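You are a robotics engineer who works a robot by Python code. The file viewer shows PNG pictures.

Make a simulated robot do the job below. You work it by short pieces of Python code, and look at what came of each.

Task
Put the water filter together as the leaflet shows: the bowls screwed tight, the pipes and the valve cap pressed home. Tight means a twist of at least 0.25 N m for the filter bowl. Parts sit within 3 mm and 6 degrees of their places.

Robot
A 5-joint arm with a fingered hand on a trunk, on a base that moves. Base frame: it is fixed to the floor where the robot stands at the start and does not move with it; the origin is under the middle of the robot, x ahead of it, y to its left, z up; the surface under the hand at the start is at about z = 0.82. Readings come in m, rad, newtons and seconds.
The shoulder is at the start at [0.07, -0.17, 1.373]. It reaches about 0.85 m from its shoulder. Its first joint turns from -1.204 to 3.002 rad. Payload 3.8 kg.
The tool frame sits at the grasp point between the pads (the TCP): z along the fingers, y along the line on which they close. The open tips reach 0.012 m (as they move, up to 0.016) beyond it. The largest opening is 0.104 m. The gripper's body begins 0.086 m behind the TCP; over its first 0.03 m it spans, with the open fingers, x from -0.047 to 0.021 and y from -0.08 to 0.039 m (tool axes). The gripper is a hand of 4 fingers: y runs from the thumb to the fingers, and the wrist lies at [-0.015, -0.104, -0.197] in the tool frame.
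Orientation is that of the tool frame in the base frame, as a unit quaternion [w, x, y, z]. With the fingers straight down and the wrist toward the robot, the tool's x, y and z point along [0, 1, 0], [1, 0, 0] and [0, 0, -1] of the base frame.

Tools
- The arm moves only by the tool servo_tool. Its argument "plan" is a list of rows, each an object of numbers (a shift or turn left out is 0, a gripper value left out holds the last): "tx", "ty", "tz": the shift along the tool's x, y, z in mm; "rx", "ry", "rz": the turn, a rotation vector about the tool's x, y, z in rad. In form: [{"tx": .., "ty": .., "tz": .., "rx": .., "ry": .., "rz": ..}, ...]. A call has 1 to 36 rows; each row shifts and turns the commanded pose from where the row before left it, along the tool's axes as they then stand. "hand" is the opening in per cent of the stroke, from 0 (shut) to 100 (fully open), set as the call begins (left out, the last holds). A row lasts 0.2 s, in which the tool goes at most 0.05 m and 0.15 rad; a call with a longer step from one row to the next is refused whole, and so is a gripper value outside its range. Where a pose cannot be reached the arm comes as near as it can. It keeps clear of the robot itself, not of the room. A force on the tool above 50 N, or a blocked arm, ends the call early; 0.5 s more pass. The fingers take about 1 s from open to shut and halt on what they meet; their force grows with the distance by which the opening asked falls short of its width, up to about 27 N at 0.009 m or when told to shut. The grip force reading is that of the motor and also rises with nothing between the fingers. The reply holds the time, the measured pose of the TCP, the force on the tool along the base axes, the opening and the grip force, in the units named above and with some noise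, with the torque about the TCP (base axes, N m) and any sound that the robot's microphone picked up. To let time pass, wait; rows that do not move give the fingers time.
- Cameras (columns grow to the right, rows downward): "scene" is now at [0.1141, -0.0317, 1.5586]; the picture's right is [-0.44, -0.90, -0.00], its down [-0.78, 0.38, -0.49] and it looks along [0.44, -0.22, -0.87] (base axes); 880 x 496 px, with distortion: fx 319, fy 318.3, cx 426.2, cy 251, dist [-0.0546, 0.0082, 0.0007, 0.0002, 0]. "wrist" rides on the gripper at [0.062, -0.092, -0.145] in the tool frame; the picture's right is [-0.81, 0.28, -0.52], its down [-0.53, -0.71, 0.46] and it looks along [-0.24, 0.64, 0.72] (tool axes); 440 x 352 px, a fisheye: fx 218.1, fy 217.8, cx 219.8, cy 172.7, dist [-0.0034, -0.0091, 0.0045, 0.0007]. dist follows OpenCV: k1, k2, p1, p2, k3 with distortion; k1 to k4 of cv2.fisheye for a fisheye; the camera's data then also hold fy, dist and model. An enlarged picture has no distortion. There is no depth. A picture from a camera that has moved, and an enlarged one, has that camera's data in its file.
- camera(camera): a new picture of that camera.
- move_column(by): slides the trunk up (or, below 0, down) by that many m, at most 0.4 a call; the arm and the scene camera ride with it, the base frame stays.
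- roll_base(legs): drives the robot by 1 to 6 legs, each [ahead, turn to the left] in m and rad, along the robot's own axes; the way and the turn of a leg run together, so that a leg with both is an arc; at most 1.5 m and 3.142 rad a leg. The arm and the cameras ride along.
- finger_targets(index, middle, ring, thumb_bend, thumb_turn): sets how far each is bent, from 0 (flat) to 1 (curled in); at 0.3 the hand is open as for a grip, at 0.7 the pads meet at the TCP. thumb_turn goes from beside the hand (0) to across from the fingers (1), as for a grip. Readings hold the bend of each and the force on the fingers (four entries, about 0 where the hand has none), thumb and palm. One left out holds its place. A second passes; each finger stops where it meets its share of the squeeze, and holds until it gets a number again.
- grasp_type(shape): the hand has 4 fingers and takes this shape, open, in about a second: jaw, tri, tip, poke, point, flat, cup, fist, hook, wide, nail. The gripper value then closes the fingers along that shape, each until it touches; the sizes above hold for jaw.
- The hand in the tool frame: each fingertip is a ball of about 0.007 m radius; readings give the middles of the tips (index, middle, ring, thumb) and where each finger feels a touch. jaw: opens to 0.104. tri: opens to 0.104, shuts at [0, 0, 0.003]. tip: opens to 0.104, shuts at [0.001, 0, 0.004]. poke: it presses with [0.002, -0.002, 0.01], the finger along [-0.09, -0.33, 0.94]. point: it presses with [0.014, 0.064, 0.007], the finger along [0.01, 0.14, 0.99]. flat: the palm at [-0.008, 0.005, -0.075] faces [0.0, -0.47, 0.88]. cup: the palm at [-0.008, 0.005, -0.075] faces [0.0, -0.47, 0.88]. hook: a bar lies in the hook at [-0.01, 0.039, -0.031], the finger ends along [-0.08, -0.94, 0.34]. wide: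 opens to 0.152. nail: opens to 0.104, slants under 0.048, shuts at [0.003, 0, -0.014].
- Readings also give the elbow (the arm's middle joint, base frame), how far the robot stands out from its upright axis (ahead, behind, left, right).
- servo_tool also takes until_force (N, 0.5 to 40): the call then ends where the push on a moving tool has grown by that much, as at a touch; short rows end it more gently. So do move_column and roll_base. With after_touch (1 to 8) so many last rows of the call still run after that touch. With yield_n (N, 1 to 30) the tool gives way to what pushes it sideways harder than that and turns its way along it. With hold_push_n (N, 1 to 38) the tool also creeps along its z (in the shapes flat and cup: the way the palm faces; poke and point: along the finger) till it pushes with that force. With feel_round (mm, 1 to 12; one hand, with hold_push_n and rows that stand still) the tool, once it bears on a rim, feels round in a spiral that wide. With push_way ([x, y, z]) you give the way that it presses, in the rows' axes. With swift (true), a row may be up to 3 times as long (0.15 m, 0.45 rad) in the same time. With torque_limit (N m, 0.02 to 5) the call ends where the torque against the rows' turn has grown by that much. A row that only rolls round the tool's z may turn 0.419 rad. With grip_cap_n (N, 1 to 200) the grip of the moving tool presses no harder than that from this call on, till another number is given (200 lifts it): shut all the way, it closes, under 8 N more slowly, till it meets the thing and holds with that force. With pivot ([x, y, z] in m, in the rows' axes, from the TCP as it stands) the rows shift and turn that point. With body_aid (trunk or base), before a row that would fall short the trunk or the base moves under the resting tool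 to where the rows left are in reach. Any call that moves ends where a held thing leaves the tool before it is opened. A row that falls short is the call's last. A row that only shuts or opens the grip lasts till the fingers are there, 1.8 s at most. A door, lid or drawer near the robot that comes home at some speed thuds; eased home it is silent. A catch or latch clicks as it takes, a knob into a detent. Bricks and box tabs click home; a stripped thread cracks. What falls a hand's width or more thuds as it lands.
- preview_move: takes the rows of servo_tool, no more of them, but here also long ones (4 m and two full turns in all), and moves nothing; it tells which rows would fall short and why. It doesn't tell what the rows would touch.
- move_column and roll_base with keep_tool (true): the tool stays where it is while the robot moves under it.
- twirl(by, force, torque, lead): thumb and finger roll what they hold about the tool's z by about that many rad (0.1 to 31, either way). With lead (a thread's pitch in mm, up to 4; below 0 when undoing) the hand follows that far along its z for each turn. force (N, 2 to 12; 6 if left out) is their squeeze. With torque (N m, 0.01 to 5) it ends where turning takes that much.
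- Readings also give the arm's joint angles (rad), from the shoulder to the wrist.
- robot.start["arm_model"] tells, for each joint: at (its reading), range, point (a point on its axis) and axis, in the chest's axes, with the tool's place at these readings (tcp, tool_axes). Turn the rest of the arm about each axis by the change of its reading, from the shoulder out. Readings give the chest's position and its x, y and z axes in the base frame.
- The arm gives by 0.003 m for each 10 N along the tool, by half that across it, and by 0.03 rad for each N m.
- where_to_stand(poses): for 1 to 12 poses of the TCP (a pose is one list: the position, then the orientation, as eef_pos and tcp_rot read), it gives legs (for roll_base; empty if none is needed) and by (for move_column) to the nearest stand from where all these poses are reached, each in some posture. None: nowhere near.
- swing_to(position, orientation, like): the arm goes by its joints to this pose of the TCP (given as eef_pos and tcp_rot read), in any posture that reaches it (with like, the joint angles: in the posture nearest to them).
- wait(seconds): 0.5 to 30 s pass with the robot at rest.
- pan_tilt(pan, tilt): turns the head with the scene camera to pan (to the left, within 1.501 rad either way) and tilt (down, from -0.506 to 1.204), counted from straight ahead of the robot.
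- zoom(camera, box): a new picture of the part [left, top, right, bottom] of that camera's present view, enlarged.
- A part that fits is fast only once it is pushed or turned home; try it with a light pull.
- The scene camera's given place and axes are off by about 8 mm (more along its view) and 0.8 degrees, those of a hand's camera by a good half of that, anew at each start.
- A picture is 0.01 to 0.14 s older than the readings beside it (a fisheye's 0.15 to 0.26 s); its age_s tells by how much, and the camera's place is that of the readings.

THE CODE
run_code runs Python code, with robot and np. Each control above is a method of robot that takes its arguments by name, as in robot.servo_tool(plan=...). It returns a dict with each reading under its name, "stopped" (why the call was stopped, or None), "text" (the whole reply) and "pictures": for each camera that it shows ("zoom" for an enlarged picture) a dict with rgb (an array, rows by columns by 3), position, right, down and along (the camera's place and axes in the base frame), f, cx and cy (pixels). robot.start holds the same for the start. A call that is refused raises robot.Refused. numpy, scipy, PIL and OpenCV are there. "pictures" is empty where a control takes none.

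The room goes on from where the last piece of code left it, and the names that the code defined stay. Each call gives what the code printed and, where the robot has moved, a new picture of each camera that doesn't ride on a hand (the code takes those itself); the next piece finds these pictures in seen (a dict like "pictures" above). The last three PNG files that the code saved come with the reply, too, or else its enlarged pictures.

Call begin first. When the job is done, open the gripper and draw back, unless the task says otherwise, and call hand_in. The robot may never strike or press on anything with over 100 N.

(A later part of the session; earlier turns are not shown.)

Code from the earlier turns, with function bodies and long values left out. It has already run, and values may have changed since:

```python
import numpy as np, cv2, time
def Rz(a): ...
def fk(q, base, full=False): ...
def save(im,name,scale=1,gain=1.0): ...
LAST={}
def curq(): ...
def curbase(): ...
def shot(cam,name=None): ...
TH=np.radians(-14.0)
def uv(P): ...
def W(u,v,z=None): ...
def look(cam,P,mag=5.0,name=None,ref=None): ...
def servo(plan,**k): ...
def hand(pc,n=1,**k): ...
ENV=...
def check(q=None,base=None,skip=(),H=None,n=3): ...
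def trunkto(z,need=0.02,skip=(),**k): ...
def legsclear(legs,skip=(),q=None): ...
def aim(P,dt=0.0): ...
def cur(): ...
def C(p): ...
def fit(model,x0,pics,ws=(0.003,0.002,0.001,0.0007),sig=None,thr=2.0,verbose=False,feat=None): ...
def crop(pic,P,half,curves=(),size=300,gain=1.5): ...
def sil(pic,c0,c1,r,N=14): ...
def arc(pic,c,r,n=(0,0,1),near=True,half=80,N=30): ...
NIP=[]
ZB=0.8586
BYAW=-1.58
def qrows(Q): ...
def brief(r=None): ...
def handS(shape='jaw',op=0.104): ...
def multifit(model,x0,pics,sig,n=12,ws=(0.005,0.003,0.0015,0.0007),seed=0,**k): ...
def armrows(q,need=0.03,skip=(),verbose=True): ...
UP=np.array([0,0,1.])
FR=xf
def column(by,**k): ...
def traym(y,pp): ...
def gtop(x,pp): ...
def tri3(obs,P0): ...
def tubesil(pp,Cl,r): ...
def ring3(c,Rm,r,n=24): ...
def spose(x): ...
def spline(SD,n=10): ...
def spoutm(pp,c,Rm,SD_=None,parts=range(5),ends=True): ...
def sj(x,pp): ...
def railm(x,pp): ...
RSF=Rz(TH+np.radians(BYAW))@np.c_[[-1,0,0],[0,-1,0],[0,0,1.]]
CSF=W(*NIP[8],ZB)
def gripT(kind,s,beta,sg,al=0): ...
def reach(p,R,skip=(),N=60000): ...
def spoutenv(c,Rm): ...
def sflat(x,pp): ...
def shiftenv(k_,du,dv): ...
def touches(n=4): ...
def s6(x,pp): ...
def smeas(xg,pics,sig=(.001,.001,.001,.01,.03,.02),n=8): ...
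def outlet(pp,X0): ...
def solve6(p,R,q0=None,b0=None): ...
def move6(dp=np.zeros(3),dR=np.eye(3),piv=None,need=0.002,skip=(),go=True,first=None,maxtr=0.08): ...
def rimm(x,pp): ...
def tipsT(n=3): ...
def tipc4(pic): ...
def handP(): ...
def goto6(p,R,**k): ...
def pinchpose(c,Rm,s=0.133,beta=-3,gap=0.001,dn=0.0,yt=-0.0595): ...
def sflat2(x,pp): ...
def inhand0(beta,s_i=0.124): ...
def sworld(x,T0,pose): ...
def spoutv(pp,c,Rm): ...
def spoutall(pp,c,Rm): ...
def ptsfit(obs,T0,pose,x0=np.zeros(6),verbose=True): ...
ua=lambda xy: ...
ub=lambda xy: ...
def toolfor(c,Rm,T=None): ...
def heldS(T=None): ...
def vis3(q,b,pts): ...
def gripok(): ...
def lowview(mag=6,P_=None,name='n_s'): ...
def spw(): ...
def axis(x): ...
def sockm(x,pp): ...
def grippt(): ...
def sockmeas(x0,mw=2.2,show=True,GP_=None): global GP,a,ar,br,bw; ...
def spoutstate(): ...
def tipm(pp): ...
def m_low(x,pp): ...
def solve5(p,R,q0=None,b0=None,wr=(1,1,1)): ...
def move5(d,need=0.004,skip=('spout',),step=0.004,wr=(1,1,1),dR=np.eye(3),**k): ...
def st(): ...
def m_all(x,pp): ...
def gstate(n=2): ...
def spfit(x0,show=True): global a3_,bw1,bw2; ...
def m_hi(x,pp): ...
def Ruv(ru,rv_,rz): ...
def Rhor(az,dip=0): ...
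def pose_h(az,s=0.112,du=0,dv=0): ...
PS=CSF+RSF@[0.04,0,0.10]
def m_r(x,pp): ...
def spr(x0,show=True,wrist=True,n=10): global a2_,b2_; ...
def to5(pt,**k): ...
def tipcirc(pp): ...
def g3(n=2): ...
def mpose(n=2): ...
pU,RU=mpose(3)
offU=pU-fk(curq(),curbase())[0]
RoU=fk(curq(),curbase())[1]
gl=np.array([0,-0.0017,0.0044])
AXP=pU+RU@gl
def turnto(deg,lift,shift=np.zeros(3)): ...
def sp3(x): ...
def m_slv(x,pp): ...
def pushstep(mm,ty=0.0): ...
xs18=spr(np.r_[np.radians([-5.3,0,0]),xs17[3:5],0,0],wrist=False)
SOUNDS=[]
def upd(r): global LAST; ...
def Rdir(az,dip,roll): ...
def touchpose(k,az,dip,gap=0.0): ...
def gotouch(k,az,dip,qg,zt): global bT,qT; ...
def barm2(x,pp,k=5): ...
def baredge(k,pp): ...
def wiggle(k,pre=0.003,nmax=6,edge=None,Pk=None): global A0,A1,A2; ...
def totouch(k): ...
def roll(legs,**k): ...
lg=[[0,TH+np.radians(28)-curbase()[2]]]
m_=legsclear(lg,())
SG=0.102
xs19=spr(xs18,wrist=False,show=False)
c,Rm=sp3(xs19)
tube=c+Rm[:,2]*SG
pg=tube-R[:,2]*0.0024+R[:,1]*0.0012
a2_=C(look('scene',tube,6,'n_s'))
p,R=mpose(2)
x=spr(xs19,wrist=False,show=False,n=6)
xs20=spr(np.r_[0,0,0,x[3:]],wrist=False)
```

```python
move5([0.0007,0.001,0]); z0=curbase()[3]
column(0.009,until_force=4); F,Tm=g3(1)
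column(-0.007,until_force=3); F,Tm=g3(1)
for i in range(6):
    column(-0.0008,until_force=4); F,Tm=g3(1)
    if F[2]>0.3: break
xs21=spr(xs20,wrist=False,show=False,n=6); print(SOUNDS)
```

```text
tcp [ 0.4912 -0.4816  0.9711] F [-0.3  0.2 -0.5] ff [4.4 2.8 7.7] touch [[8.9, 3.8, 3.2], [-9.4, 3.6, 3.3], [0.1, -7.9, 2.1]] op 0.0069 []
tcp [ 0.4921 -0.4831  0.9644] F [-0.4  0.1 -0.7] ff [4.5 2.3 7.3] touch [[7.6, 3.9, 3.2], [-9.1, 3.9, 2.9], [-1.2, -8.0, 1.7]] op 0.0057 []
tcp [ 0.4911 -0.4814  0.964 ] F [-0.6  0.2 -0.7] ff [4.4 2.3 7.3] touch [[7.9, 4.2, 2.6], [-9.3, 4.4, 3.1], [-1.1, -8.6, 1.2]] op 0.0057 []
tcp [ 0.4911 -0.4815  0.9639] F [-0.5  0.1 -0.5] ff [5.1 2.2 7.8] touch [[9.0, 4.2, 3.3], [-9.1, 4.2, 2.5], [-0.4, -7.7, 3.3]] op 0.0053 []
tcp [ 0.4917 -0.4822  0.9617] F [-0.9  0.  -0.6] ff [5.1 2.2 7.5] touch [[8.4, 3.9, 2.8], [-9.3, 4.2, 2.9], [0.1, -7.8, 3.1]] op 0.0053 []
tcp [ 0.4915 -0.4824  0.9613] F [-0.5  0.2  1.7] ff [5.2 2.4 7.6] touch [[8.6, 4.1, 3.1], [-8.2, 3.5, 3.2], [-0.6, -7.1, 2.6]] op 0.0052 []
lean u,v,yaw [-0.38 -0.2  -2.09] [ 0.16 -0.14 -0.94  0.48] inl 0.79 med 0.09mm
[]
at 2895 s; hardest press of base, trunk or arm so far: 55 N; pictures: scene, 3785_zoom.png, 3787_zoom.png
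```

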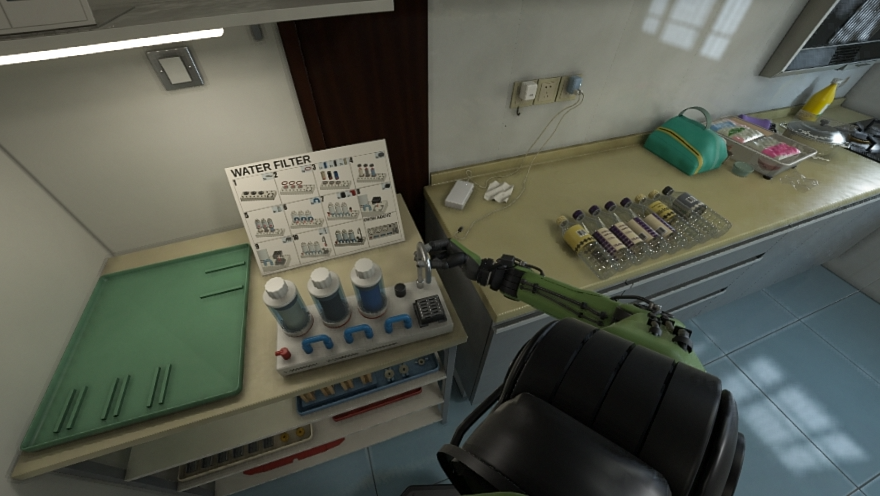

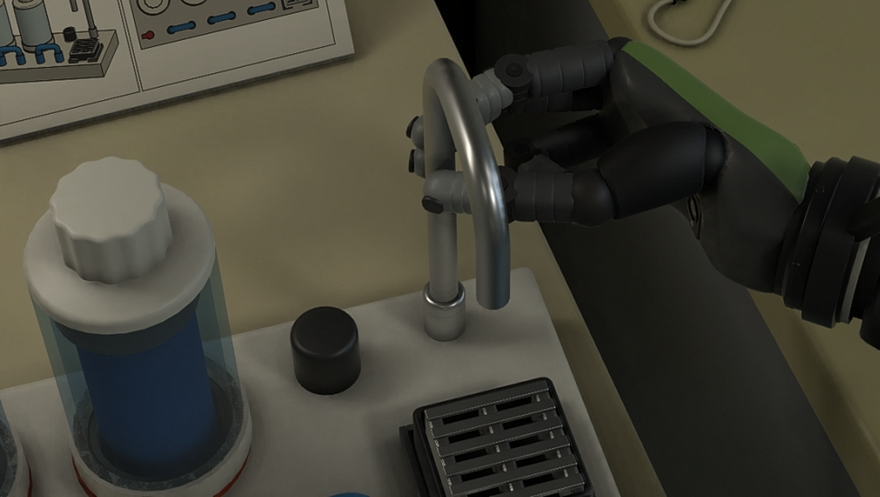

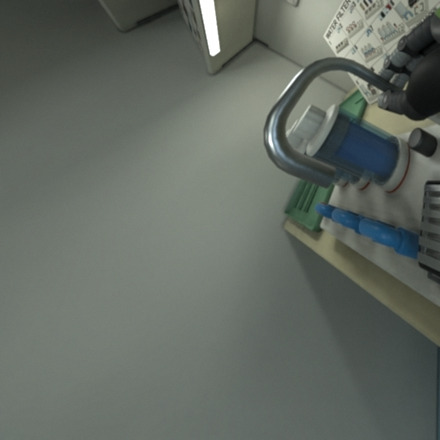

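```python
def turnto(deg,lift,shift=np.zeros(3)):
    Rt=Ruv(0,0,deg)@RoU; pt=AXP+UP*lift+shift-Ruv(0,0,deg)@RU@gl-offU
    q0=curq(); b0=curbase(); q,dt,res=solve6(pt,Rt); dt=float(np.clip(dt,-0.0065,0.0065)); b1=b0.copy(); b1[3]+=dt
    q,res=solve5(pt,Rt,q0,b1); c=check(q,b1,(),n=1)
    if np.abs(res).max()>0.05 or c['hand'][0][1]<0.01 or c['arm'][0][1]<0.02: raise RuntimeError('refused %s %s %s'%(dt,res,c))
    rows=qrows([q0,q])
    if dt>0.0002: column(dt,until_force=3)
    r=servo(rows+[{}],until_force=3)
    if r['stopped']: raise RuntimeError(r['stopped'])
    if dt<-0.0002: column(dt,until_force=3)
    return dt
pU,RU=mpose(2); offU=pU-fk(curq(),curbase())[0]; RoU=fk(curq(),curbase())[1]; gl=np.array([0,-0.0017,0.003]); AXP=pU+RU@gl
column(0.003)
for d in (0.7,1.4,2.0): print(turnto(d,0.003,W(0.0005,0.0003,0)))
def seatit():
    for i in range(8):
        column(-0.0008,until_force=4); F,Tm=g3(1)
        if F[2]>0.3: break
seatit(); xs22=spr(np.r_[0,0,0,xs21[3:]],wrist=False,n=6)
```

```text
-0.0020131108328207414
-0.0065
-0.006448162938927249
tcp [ 0.492  -0.4817  0.9627] F [-0.7 -0.  -0.9] ff [5.1 2.  7.6] touch [[9.0, 3.7, 2.6], [-8.6, 4.0, 3.0], [0.1, -6.2, 2.1]] op 0.0055 []
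tcp [ 0.4907 -0.4824  0.9611] F [-0.5  0.  -0.1] ff [5.1 2.1 7.6] touch [[10.1, 3.5, 1.7], [-9.8, 5.0, 3.0], [0.2, -7.2, 1.7]] op 0.0056 []
tcp [ 0.4907 -0.4824  0.9611] F [-0.5 -0.3 -0. ] ff [5.  2.1 7.7] touch [[9.4, 3.7, 1.9], [-9.2, 5.3, 2.7], [0.7, -7.3, 2.2]] op 0.0055 []
tcp [ 0.4913 -0.4817  0.9606] F [0.3 0.3 2.6] ff [4.5 2.4 7.1] touch [[8.4, 5.0, 3.6], [-9.2, 4.3, 2.3], [-0.5, -7.6, 2.0]] op 0.0051 []
lean u,v,yaw [-0.18 -0.22  1.63] [ 0.23 -0.22 -0.94  0.48] inl 0.82 med 0.09mm
at 2906 s; hardest press of base, trunk or arm so far: 55 N; pictures: scene, v.png
```

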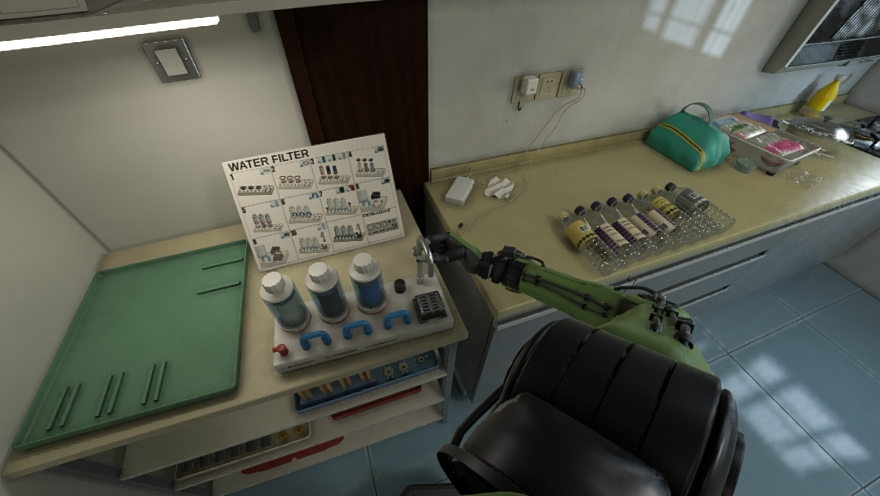

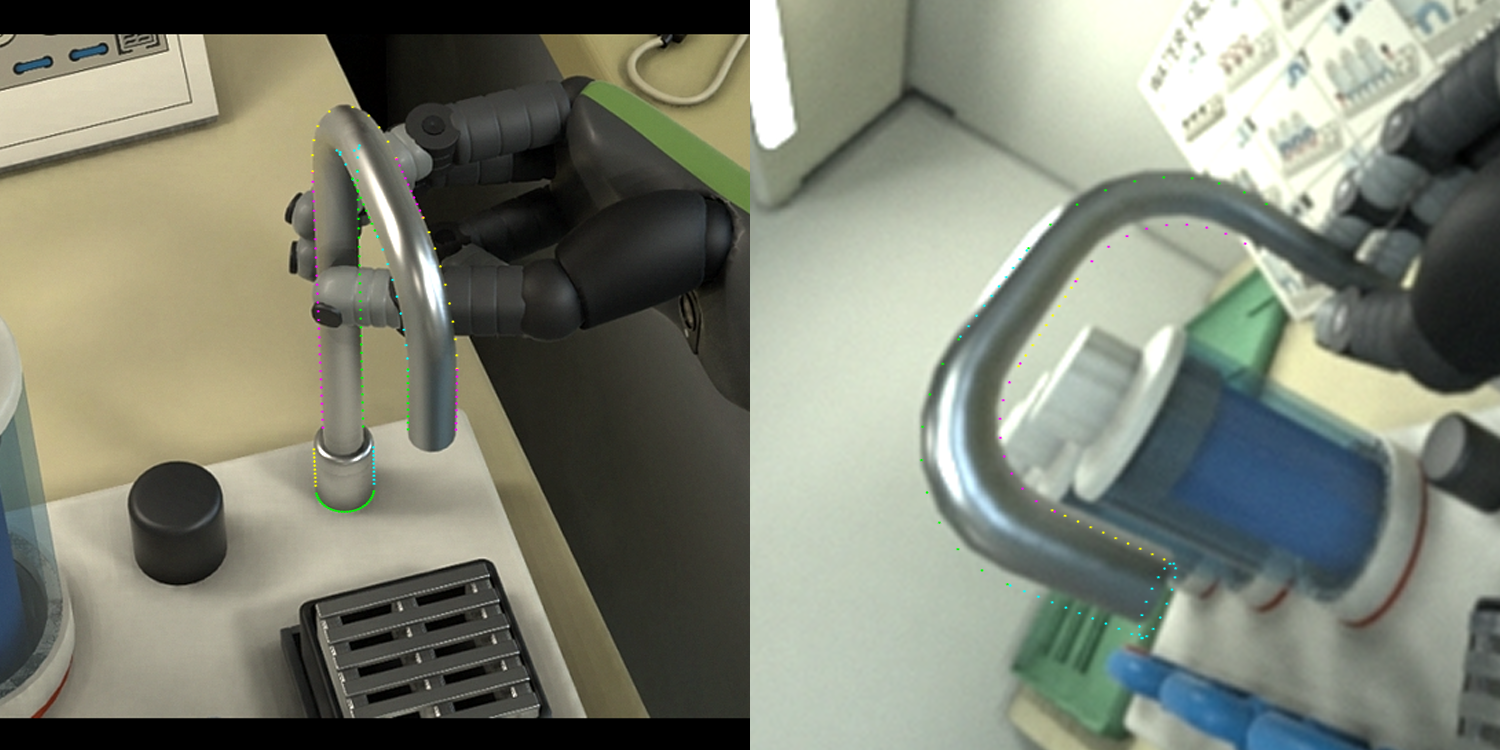

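```python
pU,RU=mpose(2); offU=pU-fk(curq(),curbase())[0]; RoU=fk(curq(),curbase())[1]; AXP=pU+RU@gl
column(0.0025)
for d in (-0.8,-1.5): print(turnto(d,0.0025,W(0.0002,0.0003,0)))
seatit(); xs23=spr(np.r_[0,0,0,xs21[3:]],wrist=False,n=6)
```

```text
0.003739101124829336
0.0065
tcp [ 0.4912 -0.4838  0.9635] F [-0.3  0.4 -0.3] ff [4.4 2.6 7.4] touch [[7.9, 4.8, 3.3], [-9.4, 5.8, 3.0], [-0.3, -6.7, 2.5]] op 0.0033 []
tcp [ 0.4911 -0.4837  0.9635] F [ 0.  -0.4 -0.6] ff [4.4 2.5 7.4] touch [[8.1, 5.2, 3.6], [-9.2, 5.0, 3.2], [0.4, -6.6, 2.7]] op 0.0033 []
tcp [ 0.4915 -0.482   0.9629] F [-0.7  0.4  1.4] ff [4.5 2.5 7.4] touch [[8.5, 4.8, 3.0], [-8.9, 4.8, 2.9], [-0.1, -7.4, 2.9]] op 0.0033 []
lean u,v,yaw [ 0.28 -0.96  0.42] [ 0.12 -0.25 -1.2   0.15] inl 0.80 med 0.10mm
at 2914 s; hardest press of base, trunk or arm so far: 55 N; pictures: scene, v.png
```

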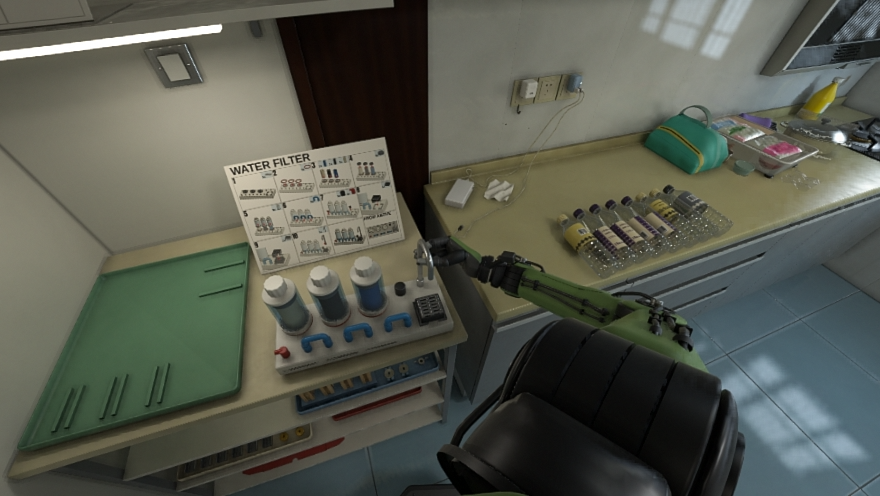

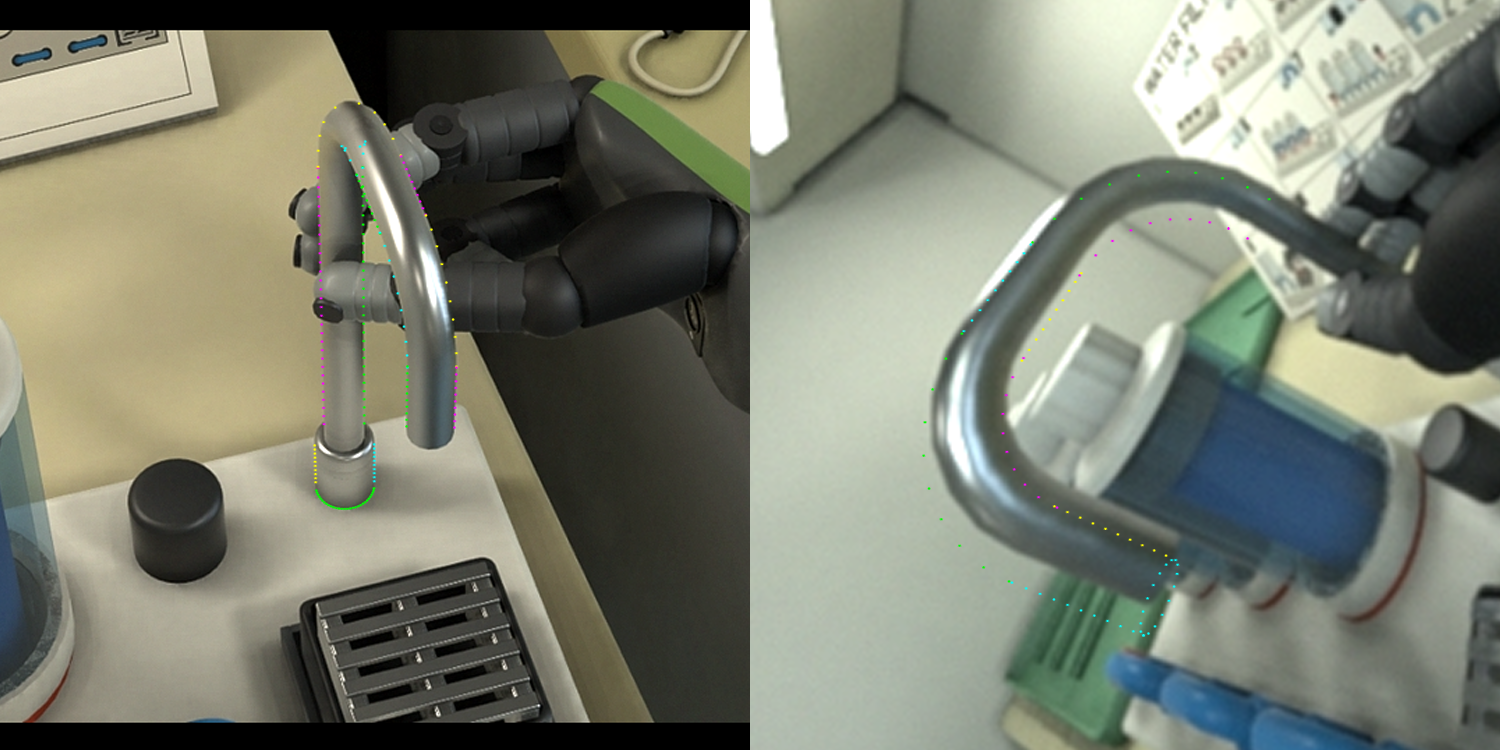

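```python
xs24=xs23
for it in range(3):
    move5([-xs24[0]*SG,-xs24[1]*SG,0],until_force=4); F,Tm=g3(1); xs24=spr(np.r_[0,0,xs24[2:]],wrist=False,n=5,show=False)
    if np.degrees(np.hypot(*xs24[:2]))<0.55: break
if np.degrees(np.hypot(*xs24[:2]))<0.7 and abs(np.degrees(xs24[2]))<1.2:
    n0=len(SOUNDS)
    for i in range(9):
        column(-0.0008,until_force=14); sp=LAST['stopped']; F,Tm=g3(1)
        if len(SOUNDS)>n0 or sp or F[2]>8 or np.hypot(*F[:2])>3 or np.isnan(Tm[[0,3]]).any(): break
xs25=spr(np.r_[0,0,xs24[2:]],wrist=False); print(SOUNDS)
```

```text
tcp [ 0.4907 -0.482   0.9614] F [-0.3  0.   1.3] ff [4.4 2.5 7.3] touch [[7.7, 5.1, 3.1], [-9.2, 5.5, 3.4], [-0.3, -7.0, 1.9]] op 0.0033 []
lean u,v,yaw [-0.05 -0.29  0.34] [ 0.01 -0.23 -0.84  0.11] inl 0.78 med 0.09mm
tcp [ 0.4906 -0.4817  0.9611] F [-0.3  0.3  2.9] ff [4.5 2.7 7.3] touch [[7.4, 4.3, 3.3], [-9.1, 4.8, 2.8], [0.3, -7.1, 2.1]] op 0.0033 []
*** SOUND 2916.7 heard: snap
tcp [ 0.4891 -0.4804  0.962 ] F [-0.2  0.4  4.4] ff [4.5 2.5 7.3] touch [[7.6, 5.2, 3.4], [-7.8, 5.2, 3.3], [0.1, -6.5, 1.4]] op 0.0032 []
lean u,v,yaw [0.05 0.   0.34] [-0.31 -0.25 -1.65  0.03] inl 0.74 med 0.10mm
[(2916.7, 'heard: snap')]
at 2917 s; hardest press of base, trunk or arm so far: 55 N; pictures: scene, v.png
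```

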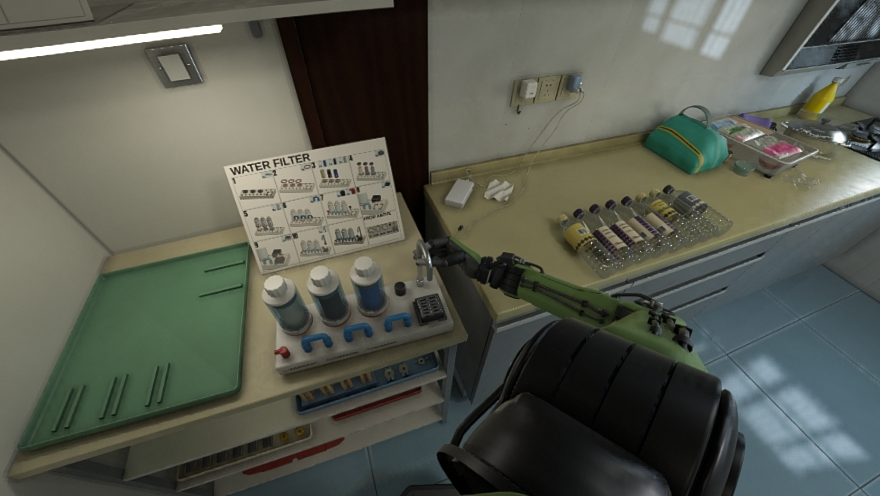

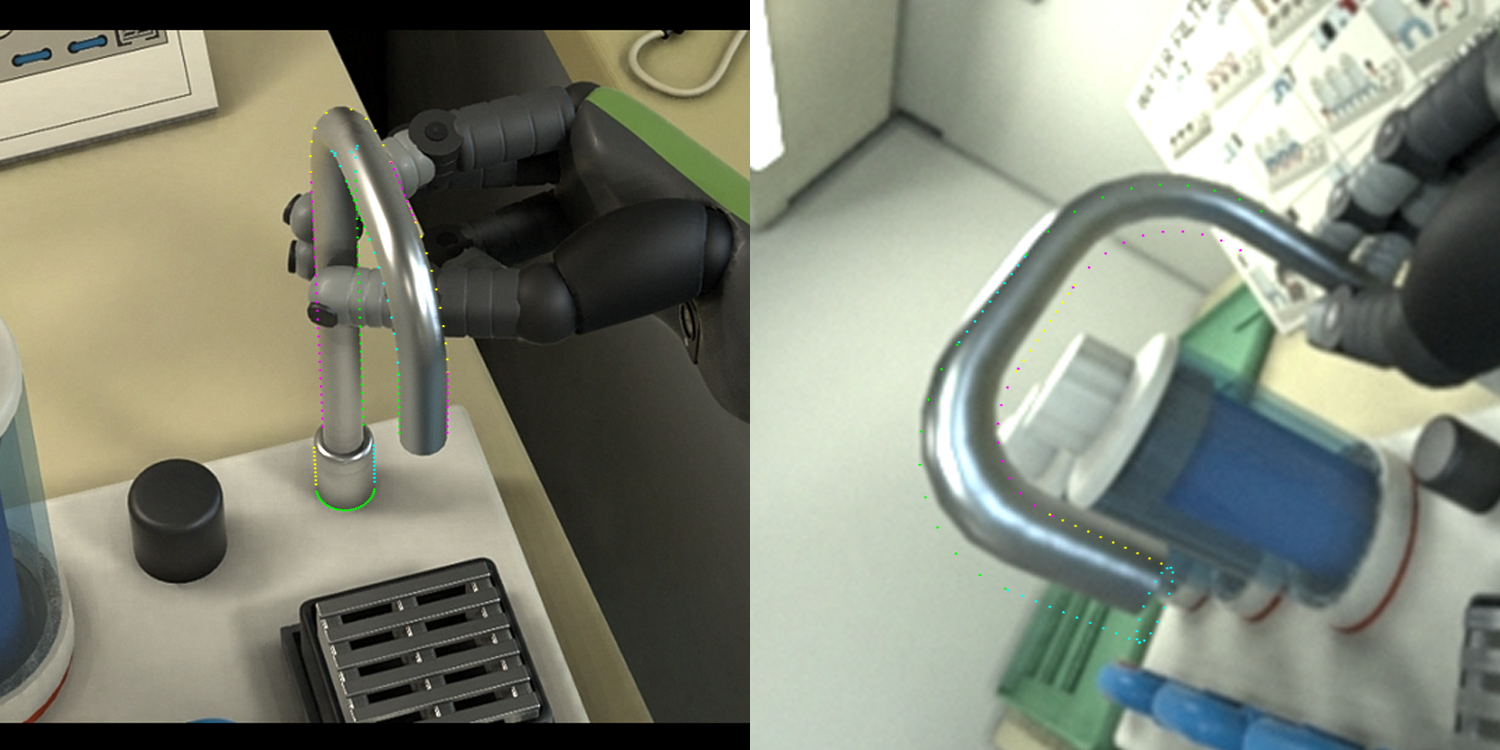

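```python
for cap in (5,3.5,2,1):
    servo([{}]*3,hand=0,grip_cap_n=cap); g3(1)
hand(0.036/0.104*100,5); HS=handS('tri',0.036); g3(1)
xs26=spr(xs25,wrist=False); print(SOUNDS)
```

```text
tcp [ 0.4892 -0.4801  0.9619] F [-0.3  1.   3.6] ff [3.4 2.1 6.1] touch [[9.7, 5.8, 1.8], [-9.1, 4.9, 1.4], [0.1, -6.6, 2.5]] op 0.0057 []
tcp [ 0.4894 -0.4802  0.9617] F [0.3 1.1 3.4] ff [2.8 1.3 4.2] touch [[9.2, 4.9, 3.3], [-8.7, 5.5, 2.3], [0.4, -6.6, 1.5]] op 0.0053 []
tcp [ 0.4893 -0.4801  0.9617] F [0.4 1.3 2.9] ff [2.2 1.  2.7] touch [[9.1, 4.8, 1.6], [-9.2, 4.2, 1.6], [0.1, -6.5, 1.7]] op 0.0066 []
tcp [ 0.4894 -0.48    0.9616] F [0.3 1.5 2.9] ff [2.  0.8 2.1] touch [[9.2, 4.8, 2.5], [-9.7, 4.9, 2.9], [0.7, -6.9, 2.0]] op 0.007 []
tcp [ 0.4905 -0.482   0.9606] F [ 0.1  0.  -0.2] ff [0. 0. 0.] touch [[nan, nan, nan], [nan, nan, nan], [nan, nan, nan]] op 0.034 []
lean u,v,yaw [0.04 0.01 0.4 ] [-0.36 -0.26 -1.65  0.03] inl 0.78 med 0.12mm
[(2916.7, 'heard: snap')]
at 2925 s; hardest press of base, trunk or arm so far: 55 N; pictures: scene, v.png
```

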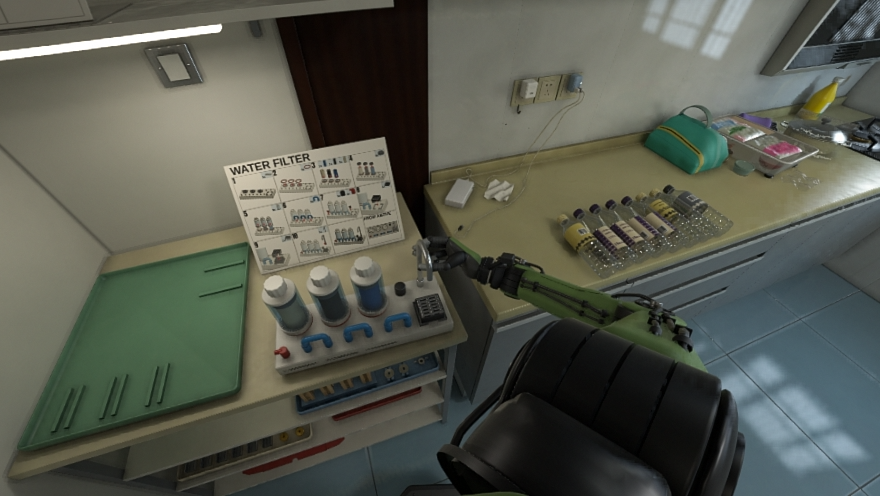

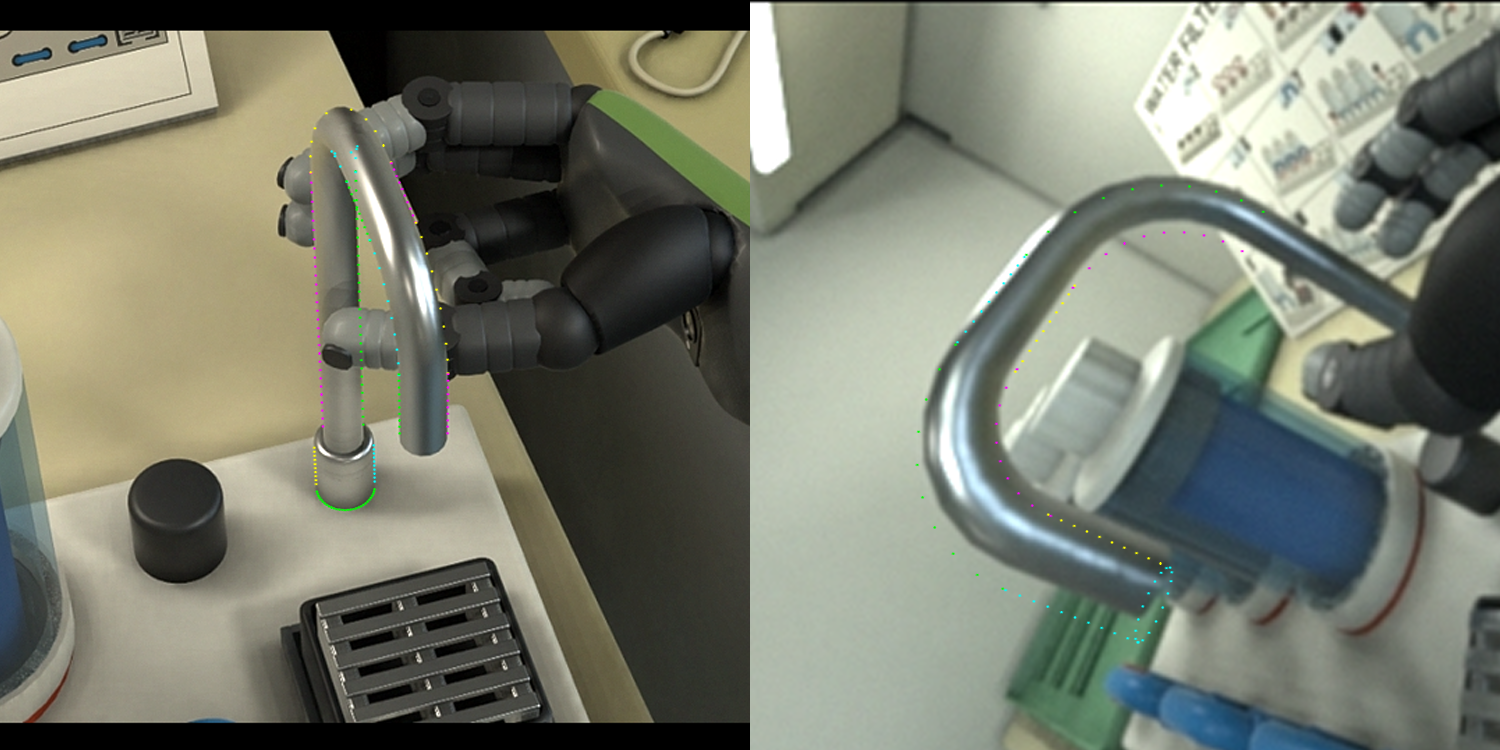

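```python
ENV['spout']=spoutenv(*sp3(xs26))
move5(uv(-cur()[1][:,2]*0.08),step=0.006,until_force=2); st()
move5([-0.10,-0.04,0.05],skip=(),step=0.012,until_force=4); brief(); print(check(n=2))
aim(W(0.55,-0.33,0.9)); ref=shot('scene')
A1=C(look('scene',W(0.44,-0.33,0.92),3.6,'f1')); save(A1,'f1.png',1.6,1.6)
A2=C(look('scene',W(0.80,-0.33,0.96),4.2,'f2')); save(A2,'f2.png',1.6,1.5)
```

```text
tcp [ 0.4848 -0.5603  0.9587] op 0.034 F None [0.0, 0.0, 0.0, 0.0, 0.0] None []
stop: None | uvz [ 0.3851 -0.6024  1.0096] zT [-0.362  0.928  0.089] yaw 21.0 F [-0.4, 0.3, 0.3] T [0.04, 0.0, 0.0] op 0.034 g 0.0 ff [0.1, 0.1, 0.0, 0.1, 0.1] q [-0.43  1.08  0.95  1.57  2.51] u -0.104 v -0.346 hd 28.1 z 1.302
{'hand': [('counter', 0.0679), ('spout', 0.0921)], 'arm': [('counter', 0.0416), ('table', 0.2416)], 'body': [('table', 0.1422)]}
at 2936 s; hardest press of base, trunk or arm so far: 55 N; pictures: scene, f1.png, f2.png
```

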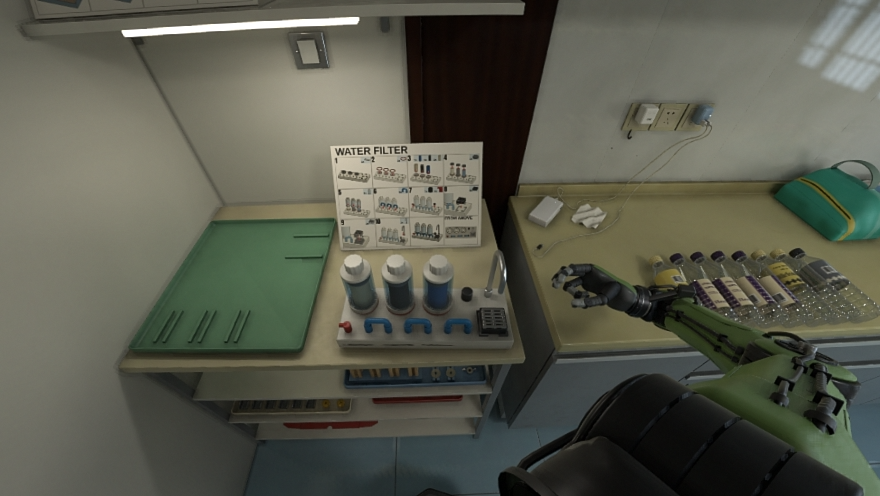

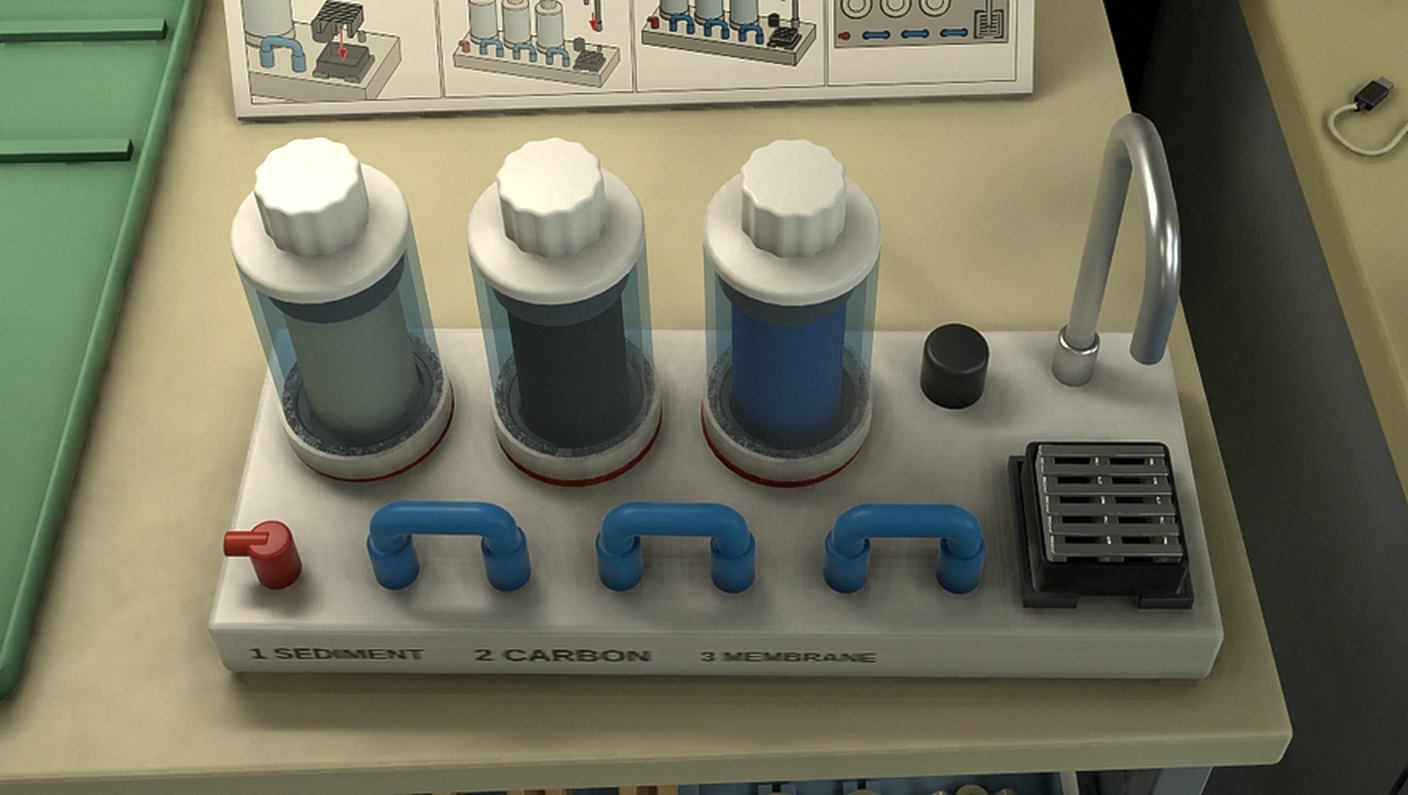

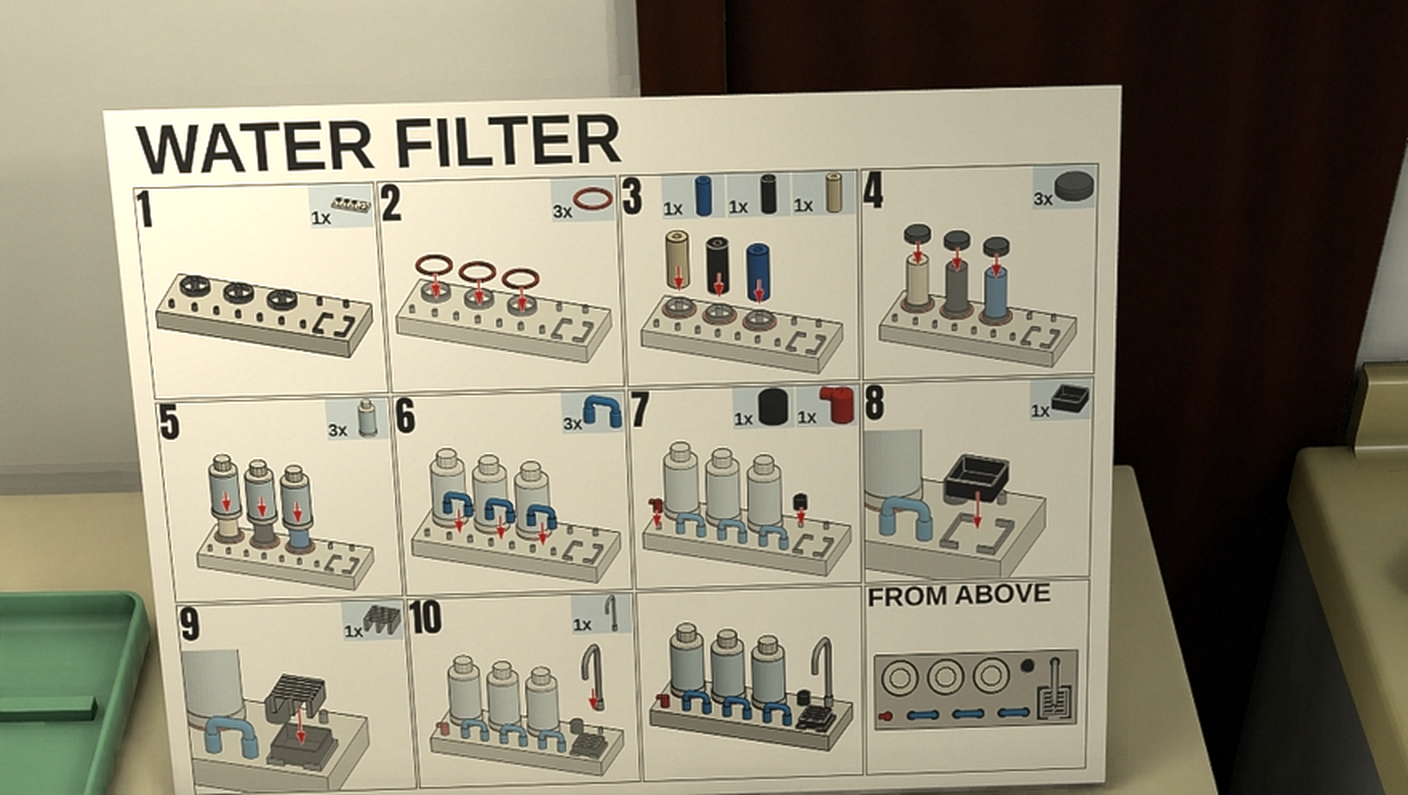

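```python
trunkto(1.43); hand(100,5,grip_cap_n=200); HS=handS('tri',0.104); upd(robot.wait(seconds=5)); print(check(n=2))
PE=W(*NIP[0],ZB+0.02); aim(PE); E1=C(look('scene',PE,6,'e1'))
def m_el(x,pp):
    c_=W(NIP[0][0]+x[0],NIP[0][1]+x[1],ZB); e=Rz(TH+np.radians(BYAW+90)+x[2])[:,0]
    return sil(pp,c_+UP*0.002,c_+UP*0.012,0.0087,10)+[arc(pp,c_,0.0087,near=True,half=70,N=24)]+tubesil(pp,np.array([c_+UP*x[3]+e*s for s in np.linspace(0.0095,0.0165,14)]),x[4])
xe=multifit(m_el,np.array([0,0,0,0.02,0.005]),[E1],[.0007,.0007,.06,.0003,.0004],n=10,ws=(0.002,0.001,0.0005)); print('elbow',(xe[:2]*1e3).round(1),'yaw %.1f'%np.degrees(xe[2]),xe[3:].round(4),fit.info)
PD=W(*FR[:2],ZB+0.02); aim(PS); E2=C(look('scene',PD,6,'e2'))
xs27=spr(xs26,wrist=False,show=False)
e=Rz(TH+np.radians(BYAW+90))[:,0]
save(np.hstack([crop(E1,PE,0.03,[np.array([W(*NIP[0],ZB+0.025)+e*s for s in np.linspace(-0.01,0.025,30)])],600,1.6),crop(E2,PD,0.055,(),600,2.2),crop(a2_,PS,0.11,spoutm(a2_,CSF,RSF),600,1.8)]),'v.png'); print(SOUNDS)
```

```text
{'hand': [('spout', 0.1213), ('counter', 0.1752)], 'arm': [('counter', 0.1536), ('spout', 0.2858)], 'body': [('table', 0.1404)]}
elbow [-0.4 -0.3] yaw 0.9 [0.0205 0.0048] inl 1.00 med 0.05mm
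lean u,v,yaw [-0.09 -0.    0.25] [-0.24 -0.16 -1.65  0.03] inl 0.87 med 0.13mm
[(2916.7, 'heard: snap')]
at 2957 s; hardest press of base, trunk or arm so far: 55 N; pictures: scene, v.png
```

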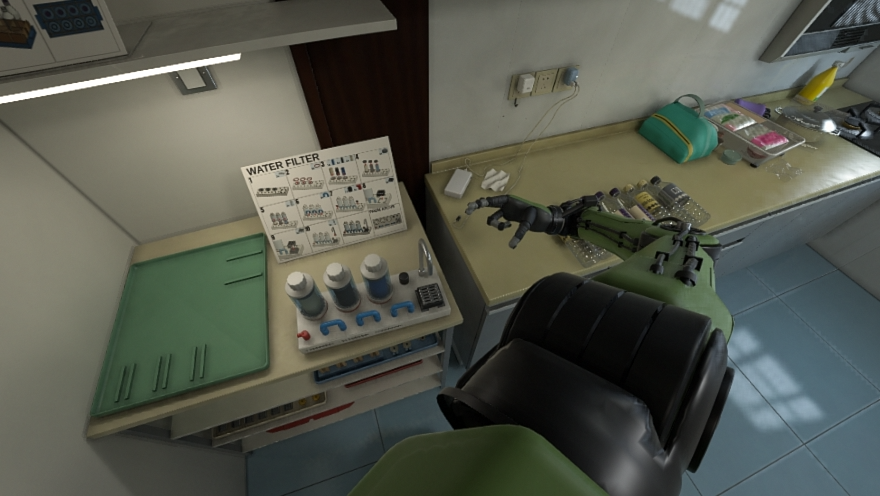

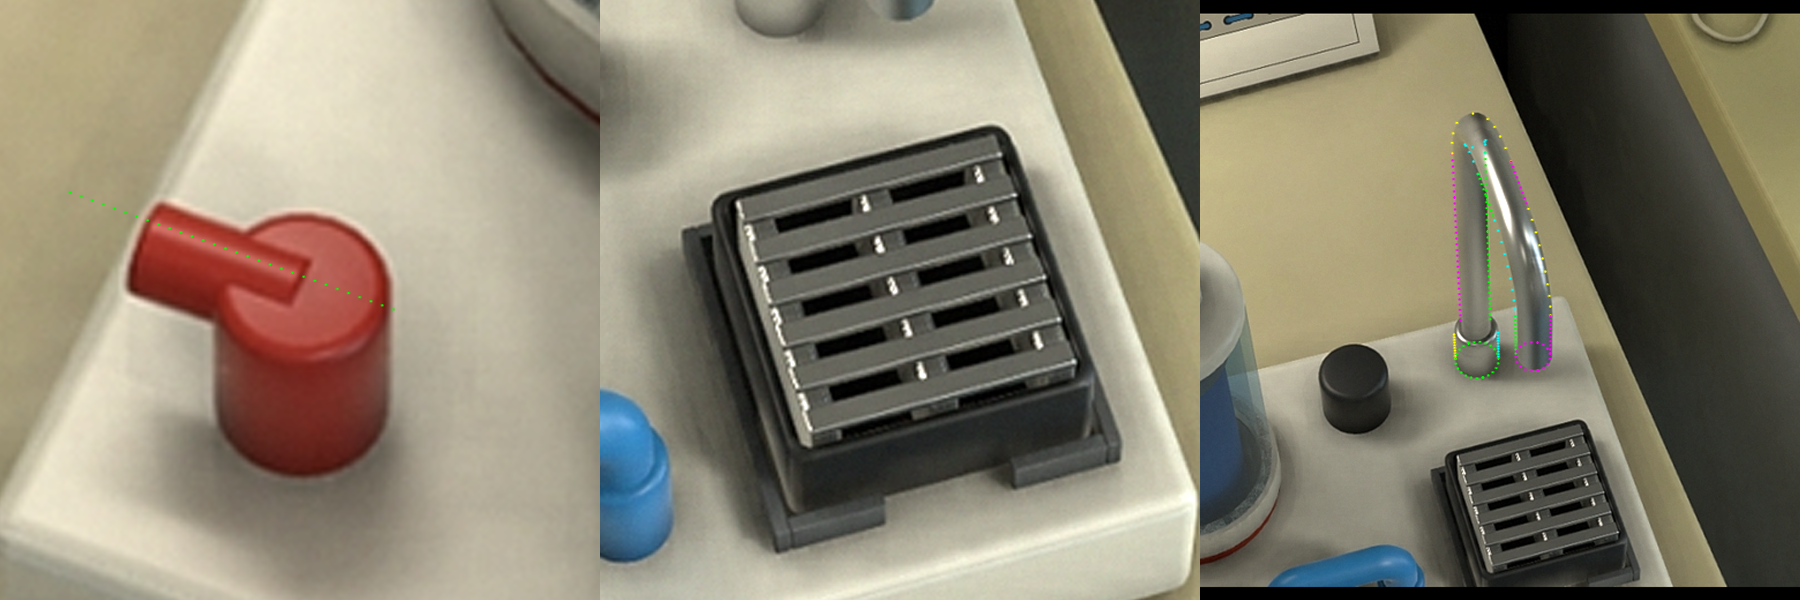

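Request:
hand_in()

```text
Handed in.
```

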